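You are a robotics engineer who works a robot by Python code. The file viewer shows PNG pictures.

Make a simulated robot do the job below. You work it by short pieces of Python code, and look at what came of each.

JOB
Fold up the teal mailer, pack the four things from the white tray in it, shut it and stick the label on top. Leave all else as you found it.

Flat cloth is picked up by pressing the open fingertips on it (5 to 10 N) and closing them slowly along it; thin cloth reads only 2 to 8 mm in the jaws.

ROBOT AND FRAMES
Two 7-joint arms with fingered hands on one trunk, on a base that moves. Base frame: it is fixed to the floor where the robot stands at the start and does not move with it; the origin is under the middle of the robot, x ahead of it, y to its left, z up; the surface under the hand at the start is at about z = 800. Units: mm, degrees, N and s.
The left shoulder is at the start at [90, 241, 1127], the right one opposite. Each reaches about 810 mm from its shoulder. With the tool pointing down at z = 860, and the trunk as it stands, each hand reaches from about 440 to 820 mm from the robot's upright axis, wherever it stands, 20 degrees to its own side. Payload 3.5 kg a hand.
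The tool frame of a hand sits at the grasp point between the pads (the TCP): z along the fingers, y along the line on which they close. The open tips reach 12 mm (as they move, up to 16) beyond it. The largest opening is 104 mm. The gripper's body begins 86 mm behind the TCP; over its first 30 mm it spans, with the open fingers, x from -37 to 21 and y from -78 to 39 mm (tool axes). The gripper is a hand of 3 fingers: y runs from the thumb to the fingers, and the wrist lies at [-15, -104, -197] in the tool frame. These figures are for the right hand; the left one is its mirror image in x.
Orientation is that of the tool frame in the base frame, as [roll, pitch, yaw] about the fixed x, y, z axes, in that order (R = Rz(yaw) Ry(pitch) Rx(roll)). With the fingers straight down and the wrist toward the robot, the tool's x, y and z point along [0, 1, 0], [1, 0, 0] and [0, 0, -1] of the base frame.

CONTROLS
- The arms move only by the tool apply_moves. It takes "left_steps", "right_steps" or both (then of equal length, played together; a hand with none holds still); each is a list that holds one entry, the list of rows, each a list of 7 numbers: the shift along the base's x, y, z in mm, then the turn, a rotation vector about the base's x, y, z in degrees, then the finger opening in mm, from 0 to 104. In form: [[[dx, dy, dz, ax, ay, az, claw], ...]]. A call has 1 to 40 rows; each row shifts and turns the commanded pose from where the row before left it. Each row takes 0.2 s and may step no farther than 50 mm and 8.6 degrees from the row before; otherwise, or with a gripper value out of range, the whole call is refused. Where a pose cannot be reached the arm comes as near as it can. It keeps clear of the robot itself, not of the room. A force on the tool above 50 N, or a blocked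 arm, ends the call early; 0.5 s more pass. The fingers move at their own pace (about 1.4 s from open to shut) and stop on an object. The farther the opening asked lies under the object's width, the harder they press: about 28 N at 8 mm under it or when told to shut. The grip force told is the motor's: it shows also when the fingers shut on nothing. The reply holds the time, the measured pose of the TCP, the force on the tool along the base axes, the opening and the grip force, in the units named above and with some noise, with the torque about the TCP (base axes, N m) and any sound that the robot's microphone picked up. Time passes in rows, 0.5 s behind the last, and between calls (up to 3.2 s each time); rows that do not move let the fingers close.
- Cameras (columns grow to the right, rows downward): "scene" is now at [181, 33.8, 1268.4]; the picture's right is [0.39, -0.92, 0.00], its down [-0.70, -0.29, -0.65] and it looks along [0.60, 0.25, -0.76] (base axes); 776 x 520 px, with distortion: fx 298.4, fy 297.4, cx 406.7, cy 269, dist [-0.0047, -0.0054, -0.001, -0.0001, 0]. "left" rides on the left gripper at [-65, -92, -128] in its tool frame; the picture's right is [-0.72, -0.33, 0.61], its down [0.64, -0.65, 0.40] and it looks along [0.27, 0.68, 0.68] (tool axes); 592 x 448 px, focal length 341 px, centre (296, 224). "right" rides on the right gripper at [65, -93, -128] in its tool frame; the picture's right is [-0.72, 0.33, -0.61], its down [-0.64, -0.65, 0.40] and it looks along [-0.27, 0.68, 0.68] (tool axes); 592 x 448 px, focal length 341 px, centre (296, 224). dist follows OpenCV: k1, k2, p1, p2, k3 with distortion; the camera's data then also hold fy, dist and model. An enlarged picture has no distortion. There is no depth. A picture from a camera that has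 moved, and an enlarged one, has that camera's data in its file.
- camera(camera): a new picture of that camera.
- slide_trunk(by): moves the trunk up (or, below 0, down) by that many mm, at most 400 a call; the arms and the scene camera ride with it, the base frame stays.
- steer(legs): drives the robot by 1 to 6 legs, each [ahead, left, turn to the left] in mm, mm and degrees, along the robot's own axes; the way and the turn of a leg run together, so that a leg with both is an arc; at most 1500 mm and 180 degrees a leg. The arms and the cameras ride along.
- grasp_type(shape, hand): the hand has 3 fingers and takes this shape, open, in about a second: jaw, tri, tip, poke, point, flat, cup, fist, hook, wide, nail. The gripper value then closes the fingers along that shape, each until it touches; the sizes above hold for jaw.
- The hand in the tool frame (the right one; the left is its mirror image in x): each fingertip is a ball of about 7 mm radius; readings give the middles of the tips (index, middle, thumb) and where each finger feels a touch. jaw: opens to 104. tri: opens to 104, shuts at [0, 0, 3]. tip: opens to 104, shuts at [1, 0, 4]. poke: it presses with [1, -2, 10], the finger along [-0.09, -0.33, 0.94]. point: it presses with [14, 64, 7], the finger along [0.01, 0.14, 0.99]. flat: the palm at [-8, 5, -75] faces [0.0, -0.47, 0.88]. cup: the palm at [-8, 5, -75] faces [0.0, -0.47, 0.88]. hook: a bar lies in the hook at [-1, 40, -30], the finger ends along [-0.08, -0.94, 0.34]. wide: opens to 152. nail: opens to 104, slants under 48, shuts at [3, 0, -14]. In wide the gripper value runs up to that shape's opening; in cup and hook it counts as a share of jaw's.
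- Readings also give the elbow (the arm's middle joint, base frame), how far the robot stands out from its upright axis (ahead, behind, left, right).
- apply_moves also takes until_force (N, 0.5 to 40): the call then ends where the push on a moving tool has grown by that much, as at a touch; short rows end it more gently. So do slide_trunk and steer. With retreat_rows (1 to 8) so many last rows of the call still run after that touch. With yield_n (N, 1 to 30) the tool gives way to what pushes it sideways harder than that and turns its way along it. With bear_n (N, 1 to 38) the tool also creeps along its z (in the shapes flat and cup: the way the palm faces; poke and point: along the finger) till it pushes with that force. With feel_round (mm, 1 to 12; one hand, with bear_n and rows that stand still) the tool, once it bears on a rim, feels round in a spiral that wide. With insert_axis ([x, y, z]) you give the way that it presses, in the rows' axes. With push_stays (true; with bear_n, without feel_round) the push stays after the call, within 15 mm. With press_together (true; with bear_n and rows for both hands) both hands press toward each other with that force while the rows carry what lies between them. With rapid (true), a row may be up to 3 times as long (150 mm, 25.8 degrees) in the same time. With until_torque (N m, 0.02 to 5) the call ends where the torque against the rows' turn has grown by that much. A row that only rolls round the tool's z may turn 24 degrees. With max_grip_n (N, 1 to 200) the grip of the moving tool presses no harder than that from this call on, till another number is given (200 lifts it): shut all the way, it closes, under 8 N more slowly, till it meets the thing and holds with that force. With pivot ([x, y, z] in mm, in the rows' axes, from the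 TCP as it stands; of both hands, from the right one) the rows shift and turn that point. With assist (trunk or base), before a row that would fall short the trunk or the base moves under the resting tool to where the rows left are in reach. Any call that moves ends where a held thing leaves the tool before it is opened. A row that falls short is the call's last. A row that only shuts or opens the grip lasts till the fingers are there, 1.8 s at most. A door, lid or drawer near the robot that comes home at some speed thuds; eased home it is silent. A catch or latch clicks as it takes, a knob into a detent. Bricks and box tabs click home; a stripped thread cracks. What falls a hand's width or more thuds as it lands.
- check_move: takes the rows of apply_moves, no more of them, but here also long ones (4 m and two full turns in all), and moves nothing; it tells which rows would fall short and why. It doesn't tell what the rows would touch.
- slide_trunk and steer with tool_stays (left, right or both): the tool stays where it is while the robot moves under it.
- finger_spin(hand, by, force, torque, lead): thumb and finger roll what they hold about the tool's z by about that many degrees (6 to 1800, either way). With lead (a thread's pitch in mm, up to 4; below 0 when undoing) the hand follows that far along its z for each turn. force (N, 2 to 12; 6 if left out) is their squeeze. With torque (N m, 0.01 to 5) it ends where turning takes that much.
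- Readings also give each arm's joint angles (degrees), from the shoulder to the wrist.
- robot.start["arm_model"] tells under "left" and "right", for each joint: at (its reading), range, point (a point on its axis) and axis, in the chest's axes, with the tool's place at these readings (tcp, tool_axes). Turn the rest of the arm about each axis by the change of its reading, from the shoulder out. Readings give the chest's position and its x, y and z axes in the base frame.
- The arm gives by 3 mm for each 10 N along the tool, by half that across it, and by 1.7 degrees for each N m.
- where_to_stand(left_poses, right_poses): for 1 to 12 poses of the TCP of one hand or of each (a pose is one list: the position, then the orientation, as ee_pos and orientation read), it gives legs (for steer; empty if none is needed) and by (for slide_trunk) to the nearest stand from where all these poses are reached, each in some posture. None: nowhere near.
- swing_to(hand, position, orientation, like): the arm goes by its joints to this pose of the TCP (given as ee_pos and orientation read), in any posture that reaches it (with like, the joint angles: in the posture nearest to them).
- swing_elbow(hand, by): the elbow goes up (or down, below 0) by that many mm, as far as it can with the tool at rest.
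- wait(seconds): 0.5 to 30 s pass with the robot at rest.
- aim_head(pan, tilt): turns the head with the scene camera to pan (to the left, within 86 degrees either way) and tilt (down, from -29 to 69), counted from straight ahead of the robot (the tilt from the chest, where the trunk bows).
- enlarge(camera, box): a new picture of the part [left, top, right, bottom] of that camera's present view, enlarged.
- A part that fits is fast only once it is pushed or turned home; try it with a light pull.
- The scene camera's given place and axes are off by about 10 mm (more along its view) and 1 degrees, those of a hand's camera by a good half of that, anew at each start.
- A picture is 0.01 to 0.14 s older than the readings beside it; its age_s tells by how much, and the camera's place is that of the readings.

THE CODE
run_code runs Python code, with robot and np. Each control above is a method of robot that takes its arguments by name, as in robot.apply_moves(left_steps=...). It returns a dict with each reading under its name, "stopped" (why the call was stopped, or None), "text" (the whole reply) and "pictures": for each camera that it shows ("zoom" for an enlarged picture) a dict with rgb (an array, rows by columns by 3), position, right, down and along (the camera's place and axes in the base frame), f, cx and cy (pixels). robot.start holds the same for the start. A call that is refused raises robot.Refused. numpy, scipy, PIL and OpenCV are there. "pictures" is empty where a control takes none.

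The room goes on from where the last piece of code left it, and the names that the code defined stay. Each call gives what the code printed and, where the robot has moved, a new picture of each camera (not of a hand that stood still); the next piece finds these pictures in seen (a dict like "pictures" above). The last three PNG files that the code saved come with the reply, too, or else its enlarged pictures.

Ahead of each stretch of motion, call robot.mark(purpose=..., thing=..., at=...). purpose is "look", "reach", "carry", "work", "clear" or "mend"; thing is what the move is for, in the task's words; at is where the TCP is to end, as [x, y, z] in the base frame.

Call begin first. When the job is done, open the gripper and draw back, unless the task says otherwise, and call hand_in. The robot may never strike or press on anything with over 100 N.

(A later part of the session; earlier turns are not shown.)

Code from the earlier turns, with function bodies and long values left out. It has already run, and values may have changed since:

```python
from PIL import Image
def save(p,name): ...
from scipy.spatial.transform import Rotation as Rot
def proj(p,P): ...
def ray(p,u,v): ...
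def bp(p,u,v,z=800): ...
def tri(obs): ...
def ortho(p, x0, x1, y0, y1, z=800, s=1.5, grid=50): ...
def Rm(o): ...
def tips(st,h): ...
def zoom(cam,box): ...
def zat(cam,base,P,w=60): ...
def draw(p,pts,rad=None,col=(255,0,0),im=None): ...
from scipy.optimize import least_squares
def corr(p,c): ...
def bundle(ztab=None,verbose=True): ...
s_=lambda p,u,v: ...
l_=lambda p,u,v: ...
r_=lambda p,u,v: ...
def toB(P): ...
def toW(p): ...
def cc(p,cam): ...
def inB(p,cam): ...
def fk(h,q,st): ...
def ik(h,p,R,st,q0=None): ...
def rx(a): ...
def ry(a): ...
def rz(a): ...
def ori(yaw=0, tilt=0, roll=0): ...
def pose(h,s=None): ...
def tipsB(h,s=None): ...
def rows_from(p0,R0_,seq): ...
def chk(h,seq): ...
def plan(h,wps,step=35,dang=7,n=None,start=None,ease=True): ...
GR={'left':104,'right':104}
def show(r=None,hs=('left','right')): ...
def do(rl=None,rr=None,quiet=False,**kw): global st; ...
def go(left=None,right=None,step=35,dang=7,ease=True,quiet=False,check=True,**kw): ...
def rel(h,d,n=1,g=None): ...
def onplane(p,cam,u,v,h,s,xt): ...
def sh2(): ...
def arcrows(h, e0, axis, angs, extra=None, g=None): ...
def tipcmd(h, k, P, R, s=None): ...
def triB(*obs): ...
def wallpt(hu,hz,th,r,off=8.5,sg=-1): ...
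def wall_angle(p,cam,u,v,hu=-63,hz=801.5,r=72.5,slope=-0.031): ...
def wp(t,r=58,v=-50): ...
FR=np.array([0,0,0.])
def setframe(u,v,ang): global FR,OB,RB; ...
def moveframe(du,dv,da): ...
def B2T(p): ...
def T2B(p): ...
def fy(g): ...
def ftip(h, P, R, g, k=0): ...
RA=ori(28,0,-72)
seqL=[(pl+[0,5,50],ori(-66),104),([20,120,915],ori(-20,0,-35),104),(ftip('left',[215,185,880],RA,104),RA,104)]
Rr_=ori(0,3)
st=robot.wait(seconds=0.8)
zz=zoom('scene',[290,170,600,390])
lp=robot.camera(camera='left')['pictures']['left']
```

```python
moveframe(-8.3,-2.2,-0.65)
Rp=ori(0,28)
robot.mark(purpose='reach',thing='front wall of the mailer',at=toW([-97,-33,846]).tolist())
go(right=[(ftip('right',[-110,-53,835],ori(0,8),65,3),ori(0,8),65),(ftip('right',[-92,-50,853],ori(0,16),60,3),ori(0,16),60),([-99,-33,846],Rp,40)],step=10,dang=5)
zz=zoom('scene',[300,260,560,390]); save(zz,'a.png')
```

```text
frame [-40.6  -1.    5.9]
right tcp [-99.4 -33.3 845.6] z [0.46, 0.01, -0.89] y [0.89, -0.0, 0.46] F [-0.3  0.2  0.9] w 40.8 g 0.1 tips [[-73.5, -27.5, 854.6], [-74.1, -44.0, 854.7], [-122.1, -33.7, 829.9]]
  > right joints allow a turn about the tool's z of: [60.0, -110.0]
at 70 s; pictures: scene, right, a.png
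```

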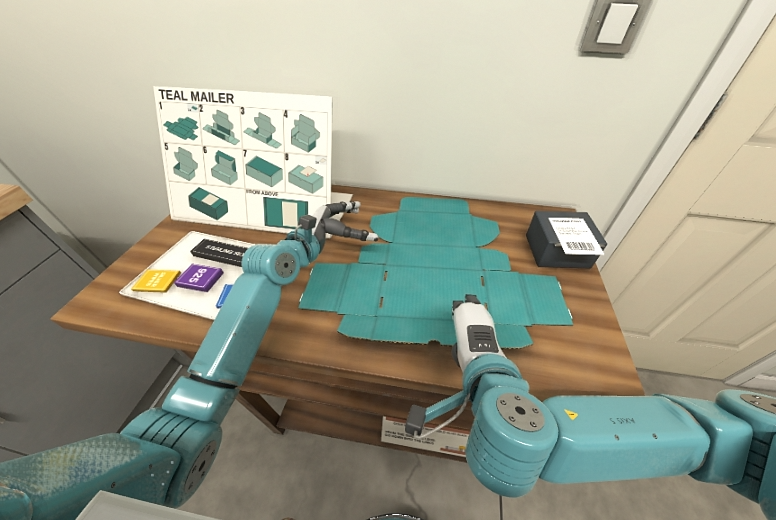

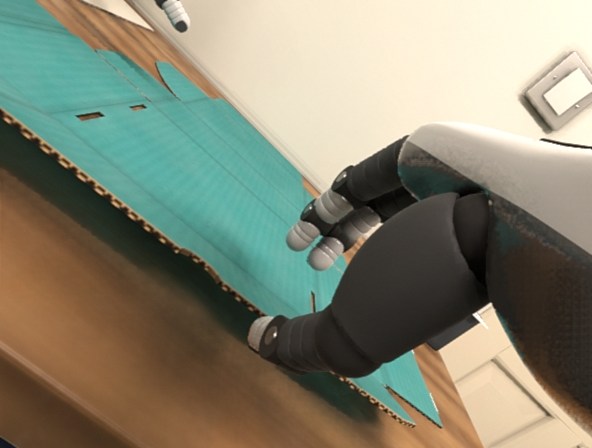

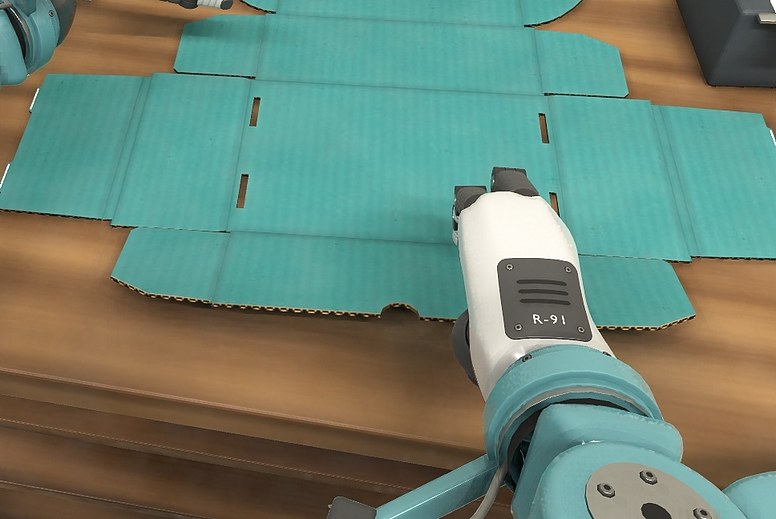

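```python
qz=inB(zz,'scene')
def fitframe(pairs,apply=True):
    A=np.array([p[0][:2] for p in pairs],float);Bm=np.array([p[1][:2] for p in pairs],float)
    a0,b0=A.mean(0),Bm.mean(0); H=(A-a0).T@(Bm-b0); an=np.degrees(np.arctan2(H[0,1]-H[1,0],H[0,0]+H[1,1]))
    t=b0-(rz(an)[:2,:2]@a0); res=(A@rz(an)[:2,:2].T+t)-Bm
    print('shift',t,'ang',round(an,2),'res',np.linalg.norm(res,axis=1))
    if apply: moveframe(t[0],t[1],an)
fitframe([((68.5,106),bp(qz,256,77,802)),((68.5,-106),bp(qz,546,93,802)),((-48.5,102.3),bp(qz,240,208,802)),((48.5,102.3),bp(qz,257,97,802)),((48.5,-102.3),bp(qz,542,113,802)),((-68.3,-182.3),bp(qz,691,260,802)),((-68.3,182.3),bp(qz,112,224,802))])
def wa(p,cam,u,v,hu=-68,r=72.5): return wall_angle(p,cam,u,v,hu=hu,slope=0,r=r)
print(wa(zz,'scene',381,314),wa(zz,'scene',212,302),wa(seen['right'],'right',180,251))
print(tipsB('right'),tipsB('left'))
```

```text
shift [25.  6.] ang -0.52 res [0.4 1.  1.1 0.3 0.4 0.8 0.4]
frame [-16.4   7.5   5.4]
[(22.9, [-134.8, 11.7, 829.7]), (-81.5, [-78.7, 6.3, 729.8])] [(23.5, [-134.5, 106.1, 830.4]), (-82.2, [-77.8, 122.1, 729.7])] [(22.1, [-135.2, 11.3, 828.8]), (-135.4, [-16.5, 1.5, 750.6])]
[[ -98.2  -34.3  854.6]
 [ -98.6  -50.9  854.7]
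 [-146.7  -41.   829.9]] [[178.8 180.5 877.6]
 [177.9 186.  860.8]
 [ 74.7 127.2 871.7]]
at 70 s; pictures: none, as the robot has not moved
```

```python
FRT=(-55,-10,0.)
def F2B(p,fr): return T2B(np.array([fr[0],fr[1],0])+rz(fr[2])@np.array(p,float))
def R2B(R,fr): return rz(fr[2]-FR[2])@R
def spin(R,a): return R@rz(a)
RA2=spin(ori(25,0,-82),45)
if RA2[2,1]>0: RA2=spin(ori(25,0,-82),-45)
print(RA2.round(2))
PA=ftip('left',[186,192,826],RA2,104,3)
print('thumb',PA+RA2@[0,-60,2],'idx',PA+RA2@[-6,59,3],'mid',PA+RA2@[11,59,4],'wrist',PA+RA2@[15,-104,-197])
Rp=ori(0,45)
seqL=[(F2B(PA,FRT),R2B(RA2,FRT),104)]
seqR=[(ftip('right',[-149,-38,817],ori(0,38),36,2),ori(0,38),36),(ftip('right',[-138,-34,811.5],Rp,32,2),Rp,32),(ftip('right',[-121,-34,811],Rp,30,2),Rp,30)]
print(chk('left',seqL)); print(chk('right',seqR))
robot.mark(purpose='reach',thing='front wall of the mailer',at=toW(seqR[-1][0]).tolist())
go(left=seqL,right=seqR,step=10,dang=6)
a=zoom('right',[130,190,420,420]); save(a,'a.png')
```

```text
[[-0.7  0.6  0.4]
 [-0.2  0.4 -0.9]
 [-0.7 -0.7 -0.1]]
thumb [115.5 147.8 911.5] idx [191.3 194.4 832.3] mid [180.1 189.9 820.2] wrist [ -4.4 306.2 959.5]
every row is in reach
left fingertips at the last pose, as now bent (base frame): [[775.0, 373.0, 833.0], [764.0, 371.0, 820.0], [693.0, 343.0, 911.0]]
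every row is in reach
right fingertips at the last pose, as now bent (base frame): [[503.0, 213.0, 846.0], [501.0, 197.0, 847.0], [463.0, 212.0, 808.0]]
left tcp [126.  142.5 869.1] z [0.33, -0.93, -0.14] y [0.63, 0.33, -0.7] F [-0.4 -0.2  0. ] w 97.6 g 0.0 tips [[168.0, 159.1, 833.0], [156.9, 157.0, 819.3], [88.9, 121.4, 910.6]]
right tcp [-105.7  -33.3  830.9] z [0.71, -0.01, -0.71] y [0.71, 0.0, 0.71] F [-0.5 -0.3  0.4] w 31.0 g 0.1 tips [[-86.9, -26.8, 843.9], [-87.0, -43.6, 843.1], [-119.9, -33.0, 812.7]]
  > left joints allow a turn about the tool's z of: [40.0, -80.0]
  > right joints allow a turn about the tool's z of: [80.0, -130.0]
at 76 s; pictures: scene, right, left, a.png
```

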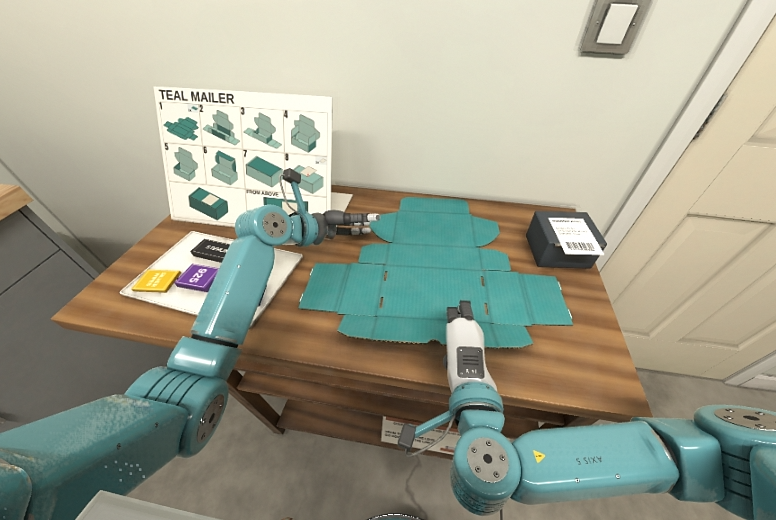

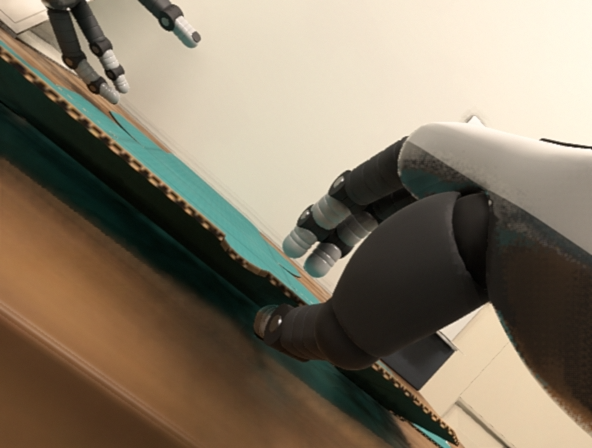

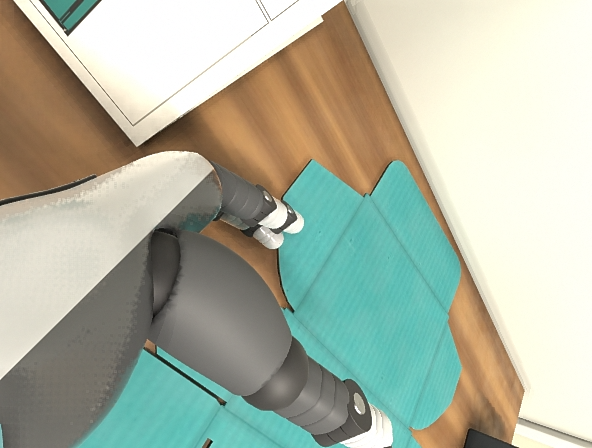

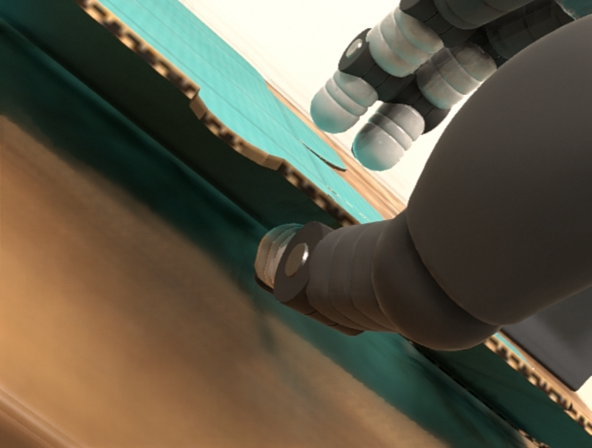

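```python
robot.mark(purpose='work',thing='teal mailer (lift its front by the front wall)',at=toW(F2B([-96,-33,980],FRT)).tolist())
do(rr=rel('right',[-2.5,0,4],2,g=10)+rel('right',[0,0,0],1,g=0),max_grip_n=14); sh2()
pr,Rr_=pose('right')
def ramp(al,sh):
    rel_=pr-np.array([-68,0,800]); M=ry(al)
    return np.array([-68,0,800+405*np.sin(np.radians(al))])+M@rel_, M@Rr_
def frmix(t): return tuple(FR*(1-t)+np.array(FRT)*t)
seq=[]
for t,al in ((0.35,2),(0.8,7),(1,14),(1,20)):
    p,R=ramp(al,0); f=frmix(t); seq.append((F2B(p,f),R2B(R,f),0))
go(right=seq,step=18,dang=4)
setframe(*FRT)
zz=zoom('scene',[270,170,600,390]); save(zz,'a.png')
lp=robot.camera(camera='left')['pictures']['left']; save(lp,'b.png')
```

```text
right tcp [-108.3  -31.7  834. ] z [0.71, -0.01, -0.71] y [0.71, 0.0, 0.71] F [-0.2 -0.  -0.3] w 13.8 g 13.9 tips [[-100.3, -25.6, 838.9], [-99.4, -43.4, 840.5], [-111.7, -30.5, 830.9]]
  > right_touch: [[5.2, 4.9, 3.4], [-11.2, 4.9, 2.9], [1.2, 0.4, -1.2]]
  > right joints allow a turn about the tool's z of: [80.0, -130.0]
tipsT [[6.1, 9.1, 2.2], [-11.7, 10.8, 1.8], [1.3, -4.6, -0.2]] [[-6.4, 57.4, 3.4], [11.2, 59.2, 3.5], [-0.1, -59.5, 1.7]]
Traceback (most recent call last):
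  File "code45", line 12, in <module>
    go(right=seq,step=18,dang=4)
    ~~^^^^^^^^^^^^^^^^^^^^^^^^^^
  File "code17", line 46, in go
    if 'every row is in reach' not in t: raise RuntimeError(t)
                                         ^^^^^^^^^^^^^^^^^^^^^
RuntimeError: right hand would fall short: row 3, 4, 5, 6, 7, 8, 9, 10, 11 (row 3: the arm would meet the robot's body; short by 10.0 mm and 1.0 degrees; another posture of the arm reaches the last pose; with assist the robot looks for a place from which the rows are in reach)
right fingertips at the last pose, as now bent (base frame): [[459.0, 213.0, 986.0], [458.0, 196.0, 987.0], [445.0, 210.0, 982.0]]
at 78 s; pictures: scene, right
```

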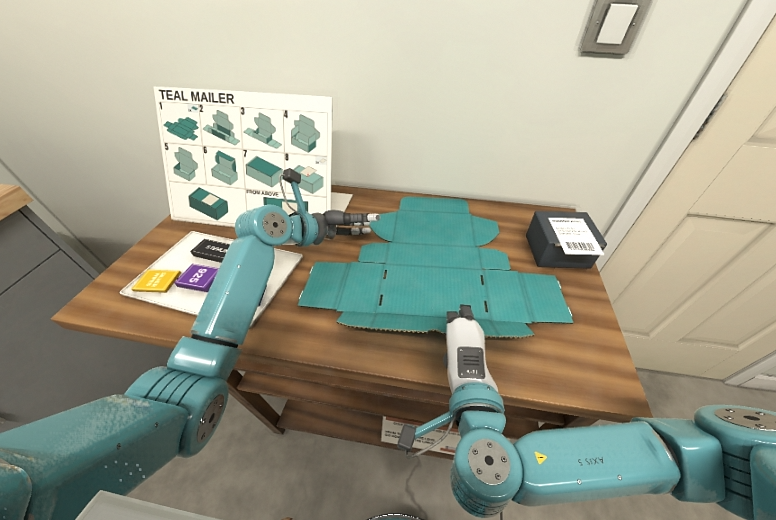

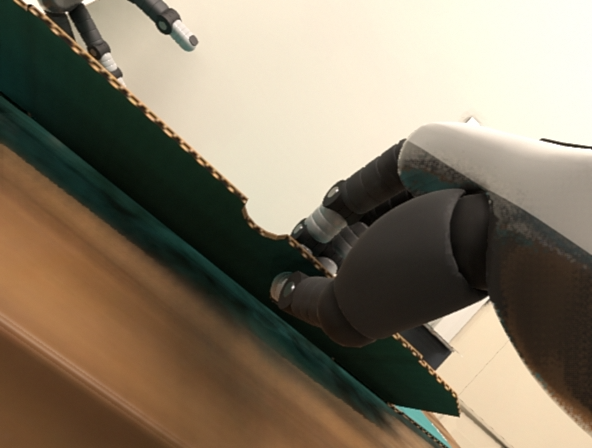

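```python
def pinchpose(tilt,al,v=-32,r=51):
    t=np.radians(tilt+4); return np.array([-68-r*np.sin(t),v,801+405*np.sin(np.radians(al))+r*np.cos(t)]),ori(0,tilt)
seq=[]
for t,al,ti in ((0.25,1.5,33),(0.7,6,22),(1,13,16),(1,20,14)):
    p,R=pinchpose(ti,al); f=frmix(t); seq.append((F2B(p,f),R2B(R,f),0))
go(right=seq,step=18,dang=4); sh2()
setframe(*FRT)
zz=zoom('scene',[270,150,600,390]); save(zz,'a.png')
lp=robot.camera(camera='left')['pictures']['left']; save(lp,'b.png')
```

```text
right tcp [-128.   -39.8  987.6] z [0.24, -0.02, -0.97] y [0.96, -0.09, 0.25] F [-1.1  0.7 -1.1] w 7.3 g 13.6 tips [[-119.2, -35.1, 986.4], [-118.4, -52.4, 986.7], [-132.5, -38.3, 985.7]]
  > right_touch: [[4.9, 3.7, 2.9], [-12.6, 5.2, 4.0], [0.7, -0.3, 0.0]]
  > right joints allow a turn about the tool's z of: [60.0, -270.0]
tipsT [[5.5, 7.8, 3.2], [-11.7, 10.2, 3.4], [1.0, -4.9, 0.7]] [[-6.4, 57.4, 3.4], [11.2, 59.2, 3.5], [-0.1, -59.5, 1.7]]
at 85 s; pictures: scene, right, a.png, b.png
```

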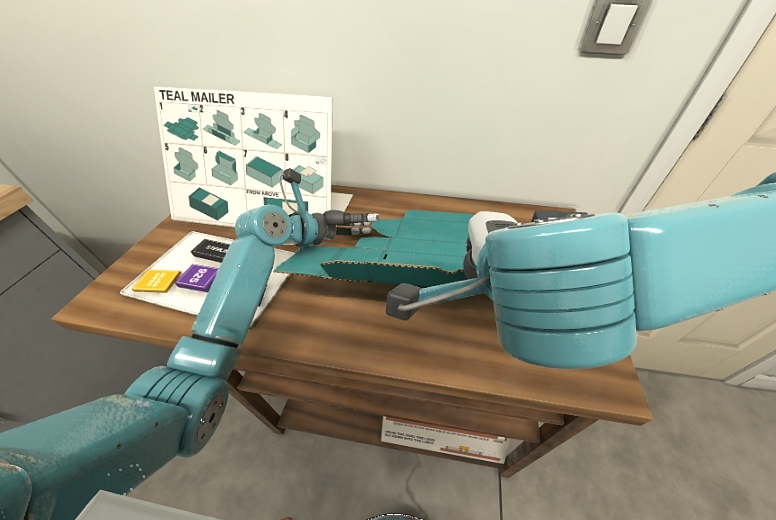

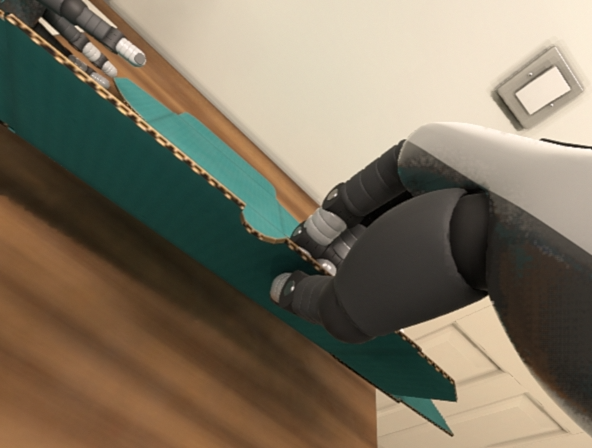

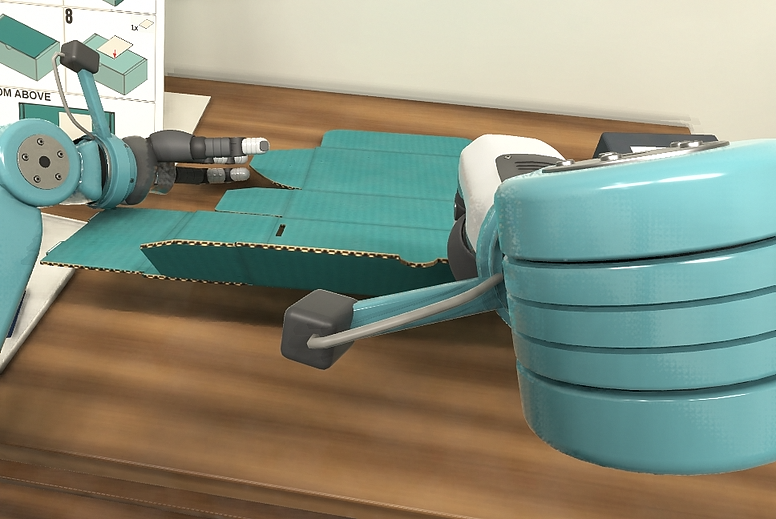

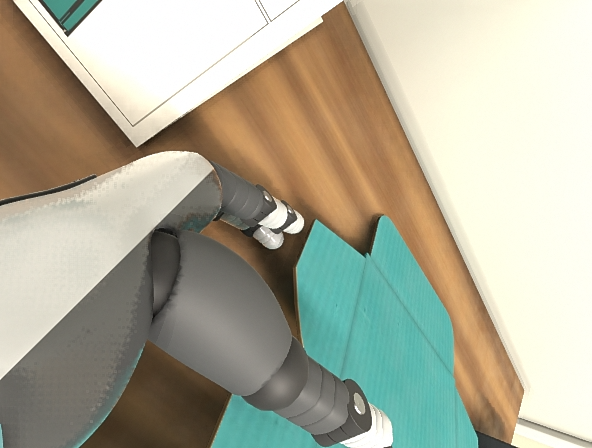

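```python
print('lid corner',triB(l_(lp,367,254),s_(zz,321,147)))
print('flap corner',bp(inB(lp,'left'),383,214,803), 'ear',triB(l_(lp,232,394),s_(zz,226,191)))
print('side near corner (scene ray at z 930)',bp(inB(zz,'scene'),42,263,932))
for z in (835,840,845,850): print(z,bp(inB(lp,'left'),316,219,z),bp(inB(lp,'left'),297,266,z))
show(hs=['left','right'])
```

```text
lid corner (array([247.1, 114.2, 816. ]), [2.1, 2.1])
flap corner [298.6 114.6 803. ] ear (array([ 97.6, 181.4, 868.3]), [0.6, 0.6])
side near corner (scene ray at z 930) [-70.8 264.8 932. ]
835 [206.8 184.5 835. ] [175.1 174.1 835. ]
840 [203.  187.3 840. ] [172.3 177.2 840. ]
845 [199.3 190.1 845. ] [169.6 180.3 845. ]
850 [195.5 192.9 850. ] [166.8 183.5 850. ]
left tcp [151.  171.5 868.9] z [0.42, -0.9, -0.14] y [0.6, 0.39, -0.7] F [ 0.4  0.3 -0.7] w 97.6 g 0.1 tips [[191.2, 191.9, 832.8], [180.3, 188.9, 819.1], [116.0, 146.9, 910.4]]
right tcp [-85.  -34.2 987.6] z [0.25, 0.01, -0.97] y [0.97, -0.0, 0.25] F [-1.1  0.6 -1.1] w 7.3 g 13.6 tips [[-76.7, -28.7, 986.4], [-74.3, -45.9, 986.7], [-89.6, -33.2, 985.7]]
  > right_touch: [[4.9, 3.7, 2.9], [-12.6, 5.2, 4.0], [0.7, -0.3, 0.0]]
  > right joints allow a turn about the tool's z of: [60.0, -270.0]
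at 85 s; pictures: none, as the robot has not moved
```

```python
sg=45 if spin(ori(25,0,-82),45)[2,1]<0 else -45
def RAf(yaw,sp,roll=-82): return spin(ori(yaw,0,roll),sp*np.sign(sg))
R1=RAf(22,58)
seqL=[(ftip('left',[180,186,817],RAf(24,52),104,3),RAf(24,52),104),(ftip('left',[178,165,816],R1,104,3),R1,104),(ftip('left',[177,135,816],R1,104,3),R1,104)]
P=seqL[-1][0]; print('thumb',P+R1@[0,-60,2],'idx',P+R1@[-6,59,3],'mid',P+R1@[11,59,4],'wrist',P+R1@[15,-104,-197],'cam',P+R1@[-65,-92,-128])
robot.mark(purpose='reach',thing='lid wing of the mailer',at=toW(P).tolist())
go(left=seqL,step=10,dang=4)
zz=zoom('scene',[270,150,520,330]); save(zz,'a.png')
```

```text
thumb [125.  100.5 917.7] idx [183.5 137.8 820.8] mid [170.  132.6 811.8] wrist [ 19.3 266.  974.5] cam [115.4 226.2 996.8]
left tcp [153.  122.1 866.4] z [0.38, -0.92, -0.14] y [0.44, 0.31, -0.84] F [ 0.6  0.6 -1.1] w 97.1 g 0.0 tips [[184.8, 138.4, 820.9], [171.2, 134.4, 810.2], [127.6, 102.1, 916.4]]
  > left_touch: [[-12.0, 39.1, -30.4], [15.0, 71.6, -11.4], -]
  > right_touch: [[3.8, 2.7, 3.1], [-12.0, 4.9, 3.4], [1.1, -0.6, 1.6]]
  > left joints allow a turn about the tool's z of: [60.0, -60.0]
at 87 s; pictures: scene, left, a.png
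```

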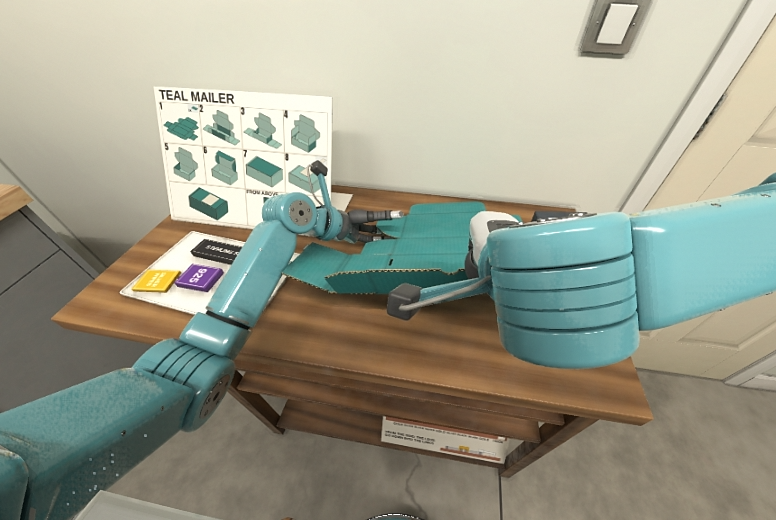

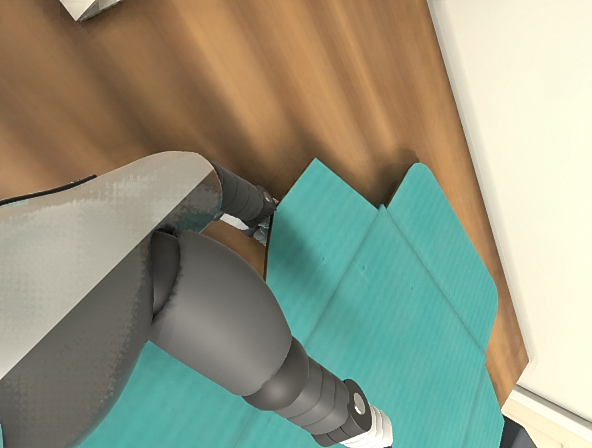

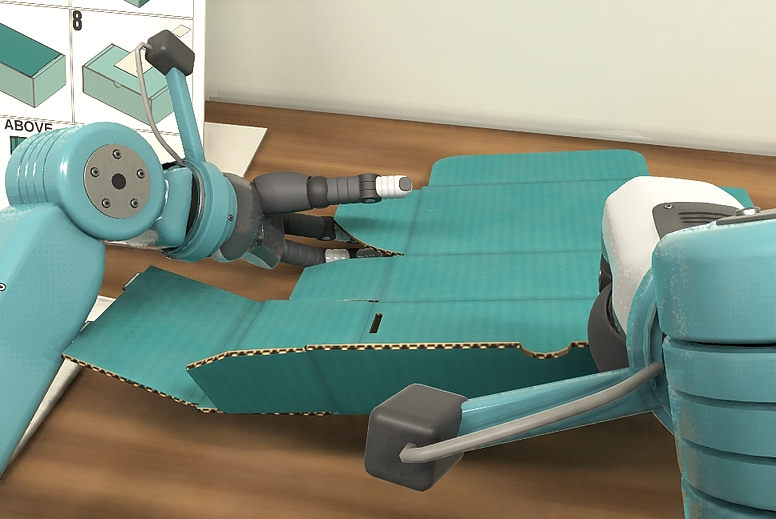

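```python
lp=seen['left']; rp=robot.camera(camera='right')['pictures']['right']; save(rp,'a.png')
print('lid corner',triB(l_(lp,383,205),s_(zz,423,186)))
print('flap corner',triB(l_(lp,422,163),s_(zz,446,155)),'flapR',triB(l_(lp,497,291),s_(zz,634,150)))
print('lid cornerR',bp(inB(lp,'left'),488,353,830))
show()
print(toB(fk('left',st['left_joint angles'],st)[2]))
```

```text
lid corner (array([244. , 106.2, 830.8]), [1.1, 1.1])
flap corner (array([308.1,  95.3, 818.5]), [2.6, 2.6]) flapR (array([323.3, -71.9, 834.9]), [1.6, 1.6])
lid cornerR [ 284.2 -132.9  830. ]
left tcp [153.  122.1 866.4] z [0.38, -0.92, -0.14] y [0.44, 0.31, -0.84] F [ 0.6  0.6 -1.1] w 97.1 g 0.0 tips [[184.8, 138.4, 820.9], [171.2, 134.4, 810.2], [127.6, 102.1, 916.4]]
right tcp [-85.  -35.3 988.6] z [0.24, -0.0, -0.97] y [0.97, -0.0, 0.24] F [-0.9 -3.8  0.6] w 7.0 g 14.1 tips [[-76.8, -30.6, 987.9], [-75.1, -47.9, 988.5], [-89.5, -35.3, 986.8]]
  > left_touch: [[-12.0, 39.1, -30.4], [15.0, 71.6, -11.4], -]
  > right_touch: [[3.8, 2.7, 3.1], [-12.0, 4.9, 3.4], [1.1, -0.6, 1.6]]
  > left joints allow a turn about the tool's z of: [60.0, -60.0]
[[-431.5  180.4 1127.9]
 [-432.2  247.4 1127.9]
 [-383.5  269.1 1054.9]
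 [-245.7  312.9  898.3]
 [-152.9  303.4  905.6]
 [  19.7  266.8  974.4]
 [  50.9  236.8  940.3]]
at 89 s; pictures: a.png
```

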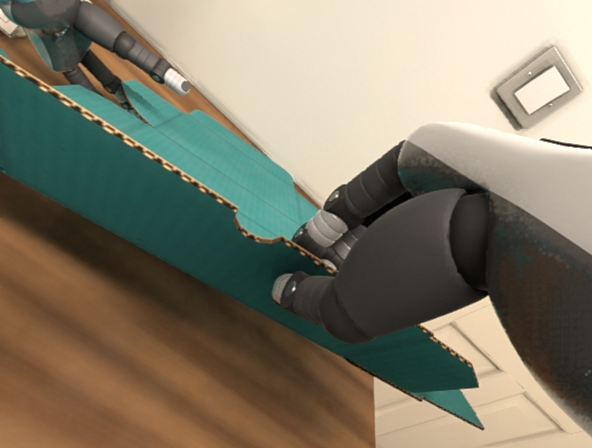

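```python
p1,R_1=pinchpose(20,9); p2,R_2=pinchpose(28,0)
robot.mark(purpose='work',thing='teal mailer (set its front down)',at=toW(p2).tolist())
go(left=[(ftip('left',[181,137,820],R1,104,3),R1,104),(ftip('left',[200,130,838],R1,104,3),R1,104)],right=[(p1,R_1,0),(p2+[0,0,2],R_2,0)],step=16,dang=4)
zz=zoom('scene',[270,150,600,390]); save(zz,'a.png')
```

```text
Traceback (most recent call last):
  File "code50", line 4, in <module>
    go(left=[(ftip('left',[181,137,820],R1,104,3),R1,104),(ftip('left',[200,130,838],R1,104,3),R1,104)],right=[(p1,R_1,0),(p2+[0,0,2],R_2,0)],step=16,dang=4)
    ~~^^^^^^^^^^^^^^^^^^^^^^^^^^^^^^^^^^^^^^^^^^^^^^^^^^^^^^^^^^^^^^^^^^^^^^^^^^^^^^^^^^^^^^^^^^^^^^^^^^^^^^^^^^^^^^^^^^^^^^^^^^^^^^^^^^^^^^^^^^^^^^^^^^^^^^^
  File "code17", line 46, in go
    if 'every row is in reach' not in t: raise RuntimeError(t)
                                         ^^^^^^^^^^^^^^^^^^^^^
RuntimeError: right hand would fall short: row 11 (row 11: the arm would meet the robot's body; short by 4.0 mm and 0.0 degrees; the last pose is in reach with the trunk moved by 50.0 mm; with assist the robot looks for a place from which the rows are in reach)
left fingertips at the last pose, as now bent (base frame): [[775.0, 309.0, 847.0], [762.0, 308.0, 836.0], [712.0, 286.0, 941.0]]
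right fingertips at the last pose, as now bent (base frame): [[460.0, 215.0, 847.0], [458.0, 198.0, 847.0], [447.0, 212.0, 842.0]]
at 89 s; pictures: scene
```

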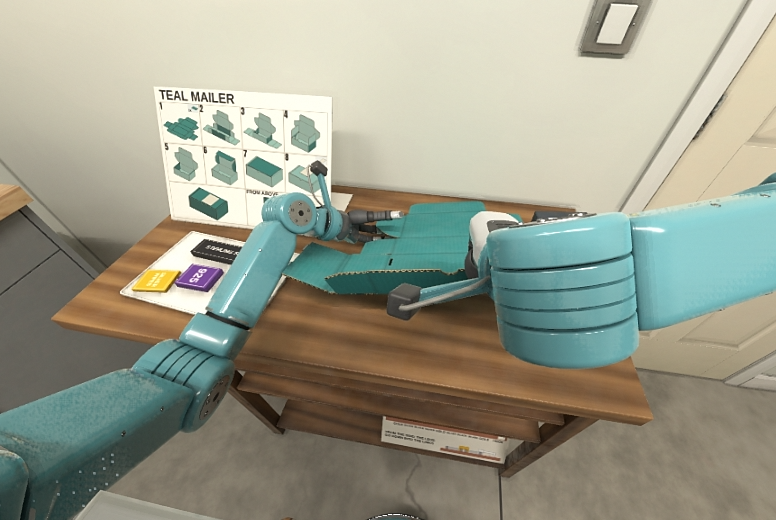

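```python
p1,R_1=pinchpose(16,9); p2,R_2=pinchpose(20,0)
go(left=[(ftip('left',[181,137,820],R1,104,3),R1,104),(ftip('left',[200,130,838],R1,104,3),R1,104)],right=[(p1,R_1,0),(p2+[0,0,3],R_2,0)],step=16,dang=4)
zz=zoom('scene',[270,150,600,390]); save(zz,'a.png')
```

```text
left tcp [172.  115.1 890.2] z [0.37, -0.92, -0.14] y [0.45, 0.31, -0.84] F [-0.5  0.3 -0.9] w 97.4 g 0.1 tips [[204.2, 131.5, 844.4], [190.8, 127.2, 834.2], [145.9, 95.3, 939.9]]
right tcp [-89.2 -31.2 851. ] z [0.35, 0.0, -0.94] y [0.94, -0.0, 0.35] F [-0.6 -0.4  1.3] w 6.1 g 14.1 tips [[-81.0, -26.5, 851.2], [-79.5, -42.7, 849.8], [-94.9, -28.4, 847.3]]
  > left_touch: [[-9.8, 42.9, -18.2], -, -]
  > right_touch: [[4.3, 4.2, 3.9], [-10.1, 3.6, 6.6], [1.7, -1.3, -1.0]]
  > left joints allow a turn about the tool's z of: [60.0, -50.0]
  > right joints allow a turn about the tool's z of: [40.0, -100.0]
at 93 s; pictures: scene, right, left, a.png
```

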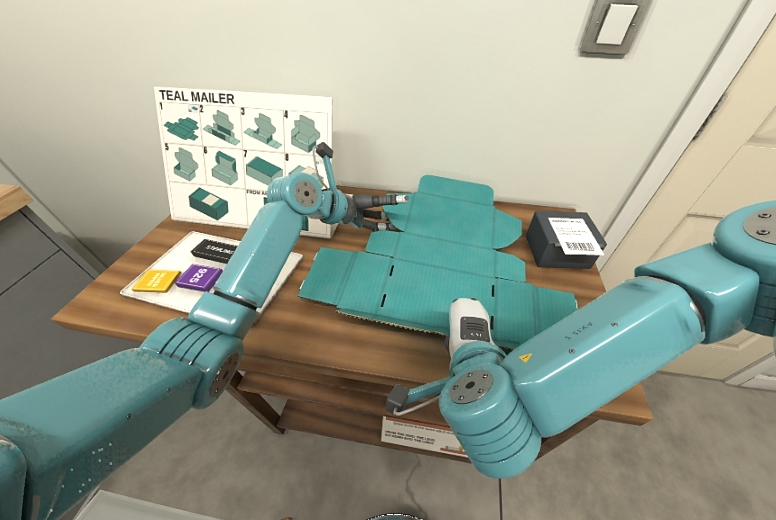

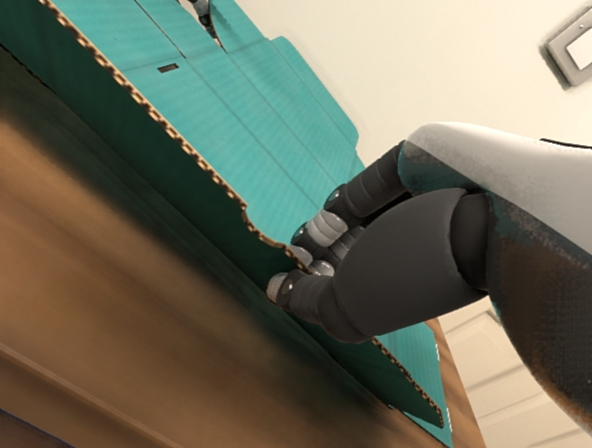

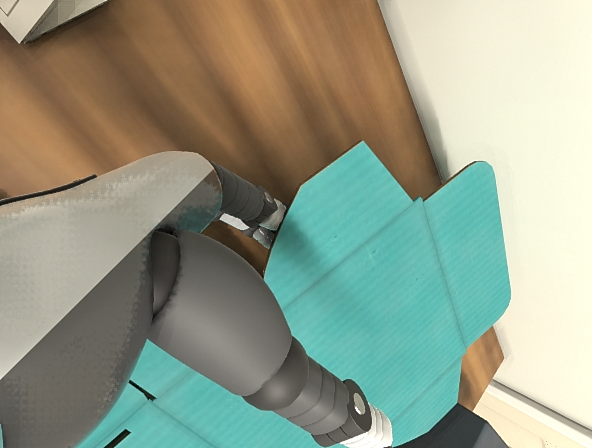

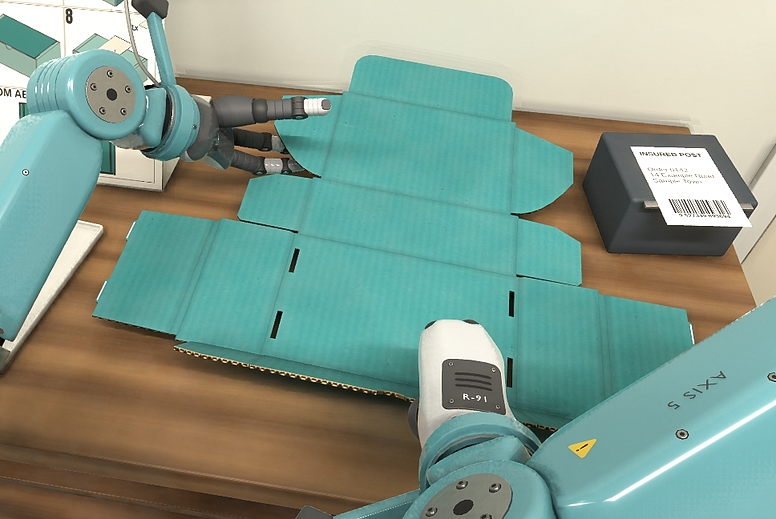

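```python
def fitpose(obs,x0=None):
    def f(x):
        R=Rot.from_euler('xyz',x[3:],degrees=True).as_matrix(); r=[]
        for P,(c,p,u,v) in obs:
            q=inB(p,c); X=np.array([0,0,802])+x[:3]+R@np.array(P,float); z=(X-q['position'])@q['along']; r+=list((proj(q,X)-[u,v])*z/q['f'])
        return np.array(r)
    s=least_squares(f,np.zeros(6) if x0 is None else x0,loss='soft_l1'); print('pose',s.x,'res',np.linalg.norm(s.fun.reshape(-1,2),axis=1))
    R=Rot.from_euler('xyz',s.x[3:],degrees=True).as_matrix()
    return s.x,(lambda P:np.array([0,0,802])+s.x[:3]+R@np.array(P,float))
lp=seen['left']
x,M=fitpose([((68.5,106,0),s_(zz,298,233)),((68.5,-106,0),s_(zz,516,277)),((141.5,98.3,0),s_(zz,323,178)),((141.5,-98.3,0),s_(zz,512,213)),((269.6,-98.3,0),s_(zz,515,122)),((269.6,98.3,0),s_(zz,343,93)),
 ((-48.5,102.3,0),s_(zz,274,338)),((48.5,102.3,0),s_(zz,296,249)),((48.5,-102.3,0),s_(zz,512,291)),((269.6,98.3,0),l_(lp,419,197)),((239,162,0),l_(lp,363,141)),((197,162,0),l_(lp,301,185)),((68.5,106,0),l_(lp,154,399))])
for P in [(-68,106,0),(-68,-106,0),(197,162,0),(239,162,0),(170,147,0),(141,98,0)]: print(P,M(P))
print(toB(fk('right',st['right_joint angles'],st)[2]),st['right_joint angles'])
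```

```text
pose [13.4  5.5 17.7  4.6 -9.7 -2.1] res [0.7 1.7 2.4 0.6 2.5 1.2 2.9 1.4 1.7 2.  4.1 2.4 3. ]
(-68, 106, 0) [-51.2 113.6 816.7]
(-68, -106, 0) [-56.  -97.7 799.8]
(197, 162, 0) [211.1 159.9 865.7]
(239, 162, 0) [252.5 158.4 872.8]
(170, 147, 0) [184.2 145.9 860. ]
(141, 98, 0) [154.5  98.1 851.2]
[[-427.9 -166.5 1128.4]
 [-427.2 -233.5 1128.5]
 [-339.1 -253.7 1123.5]
 [-128.8 -276.1 1097.8]
 [-152.8 -194.3 1059. ]
 [-254.5  -46.4  998.9]
 [-208.2  -46.3  969.1]] [97.9, 13.5, -118.2, 132.8, 20.9, -106.2, 125.7]
at 93 s; pictures: none, as the robot has not moved
```

```python
pr,Rr_=pose('right')
robot.mark(purpose='clear',thing='front wall of the mailer',at=toW(pr+[0,-3,45]).tolist())
do(rr=rel('right',[0,0,2],3,g=60),max_grip_n=200,quiet=True)
RH=ori(45,2)
robot.mark(purpose='reach',thing='base of the mailer',at=toW([0,-40,845]).tolist())
go(right=[(pr+[8,-3,50],ori(8,14),80),([-25,-40,895],ori(32,5),90),([0,-40,848],RH,90)],step=25)
zz=zoom('scene',[270,150,600,390]); save(zz,'a.png'); lp=robot.camera(camera='left')['pictures']['left']; save(lp,'b.png')
```

```text
right tcp [ -0.9 -39.6 848.5] z [0.02, 0.03, -1.0] y [0.71, 0.7, 0.04] F [ 0.7 -0.9  0.2] w 90.7 g 0.0 tips [[32.2, 1.4, 846.2], [44.4, -11.0, 845.9], [-38.2, -76.8, 843.9]]
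  > right joints allow a turn about the tool's z of: [150.0, -10.0]
at 98 s; pictures: scene, right, a.png, b.png
```

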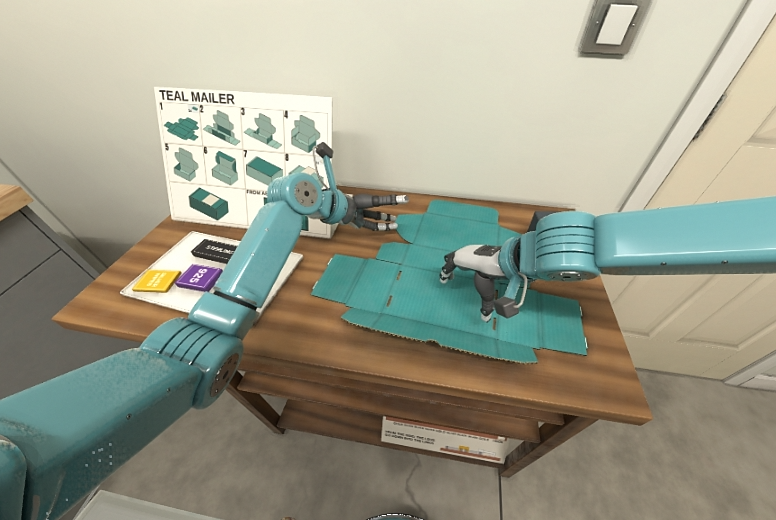

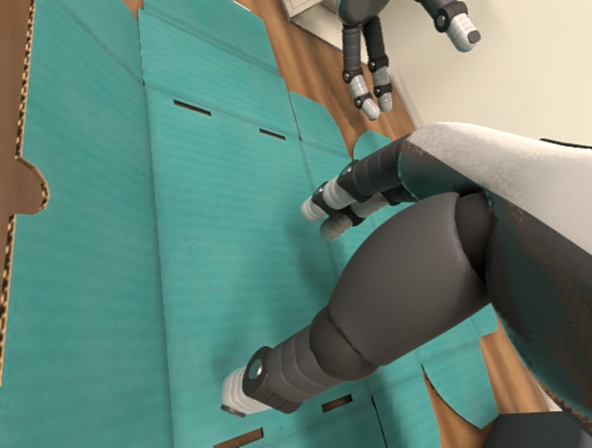

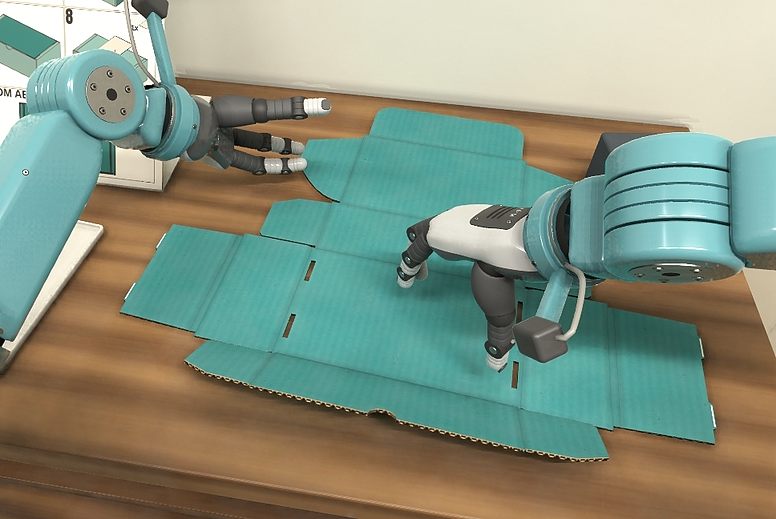

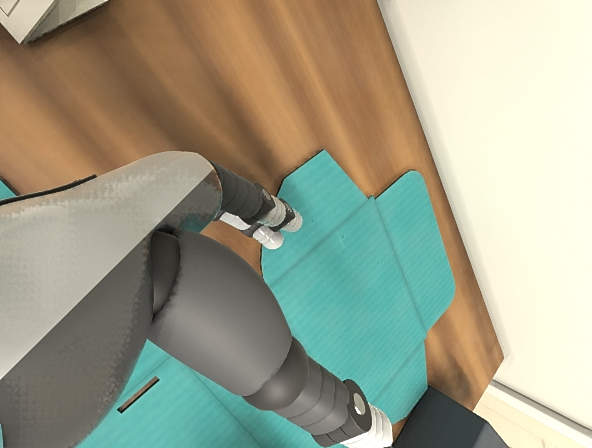

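```python
qz=inB(zz,'scene')
fitframe([((68.5,106),bp(qz,316,245,802)),((-48.5,102.3),bp(qz,285,338,802)),((48.5,102.3),bp(qz,313,261,802)),((-48.5,-102.3),bp(qz,515,387,802)),((141.5,98.3),bp(qz,339,201,802)),((269.6,98.3),bp(qz,361,136,802)),((269.6,-98.3),bp(qz,524,159,802)),((-60.7,-259.3),bp(qz,715,443,802))])
print('front wall',wa(zz,'scene',366,412),wa(seen['right'],'right',17,157))
print('left inner edge',wall_angle(zz,'scene',120,311,hu=0,slope=0)[:0],bp(qz,120,311,802),bp(qz,173,225,802))
rp=seen['right']
Image.fromarray(ortho(inB(zz,'scene'),-170,350,-290,290,z=802,s=1.8,grid=20)).save('a.png')
pl,Rl=pose('left')
for yw,P in ((-90,[112,70,812]),(-75,[112,70,812]),(-60,[112,70,812])):
    R=ori(yw,0); print(yw,chk('left',[(pl+[-20,0,50],Rl,80),(np.array(P)+[0,0,60],R,60),(P,R,60)]))
    q,e=ik('left',P,R,st,q0=[58,14,-41,80,54,-73,-23]); print(q,e,toB(fk('left',q,st)[2])[[3,5]])
```

```text
shift [25.8 -3.8] ang -4.84 res [2.8 0.8 0.2 0.9 1.6 3.6 2.1 1.3]
frame [-29.2 -13.8  -4.8]
front wall [(34.8, [-127.6, 14.3, 842.9]), (-94.1, [-62.8, 20.9, 729.2])] [(30.5, [-130.5, 13.3, 838.3]), (-34.4, [-127.8, 65.1, 760.6])]
left inner edge [] [-10.3 260.3 802. ] [108.8 248.7 802. ]
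-90 left hand would fall short: row 2, 3 (row 2: the arm is stretched; short by 43.0 mm and 83.0 degrees; the last pose is in reach with the trunk moved by -200.0 mm; with assist the robot looks for a place from which the rows are in reach)
left fingertips at the last pose, as now bent (base frame): [[679.0, 195.0, 810.0], [695.0, 189.0, 809.0], [718.0, 305.0, 811.0]]
[ 85.   -6.  -33.7  11.3  67.8 -76.  -89.2] 23.392962569998907 [[-181.5  192.6 1068.5]
 [  92.3  175.  1013.1]]
-75 left hand would fall short: row 2, 3 (row 2: the arm is stretched; short by 18.0 mm and 33.0 degrees; the last pose is in reach with the trunk moved by -100.0 mm; with assist the robot looks for a place from which the rows are in reach)
left fingertips at the last pose, as now bent (base frame): [[693.0, 191.0, 810.0], [710.0, 189.0, 809.0], [703.0, 308.0, 811.0]]
[ 84.5  -6.1 -32.1  11.4  65.2 -70.7 -76.5] 5.3124957261299945 [[-181.9  192.6 1066.7]
 [  91.6  174.7 1009.8]]
-60 every row is in reach
left fingertips at the last pose, as now bent (base frame): [[708.0, 191.0, 810.0], [725.0, 194.0, 809.0], [687.0, 306.0, 811.0]]
[ 73.7   1.9 -38.1  39.7  60.8 -68.6 -47.7] 0.007428985341255699 [[-200.   230.7 1009.2]
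 [  72.8  168.  1009.2]]
at 98 s; pictures: scene, a.png
```

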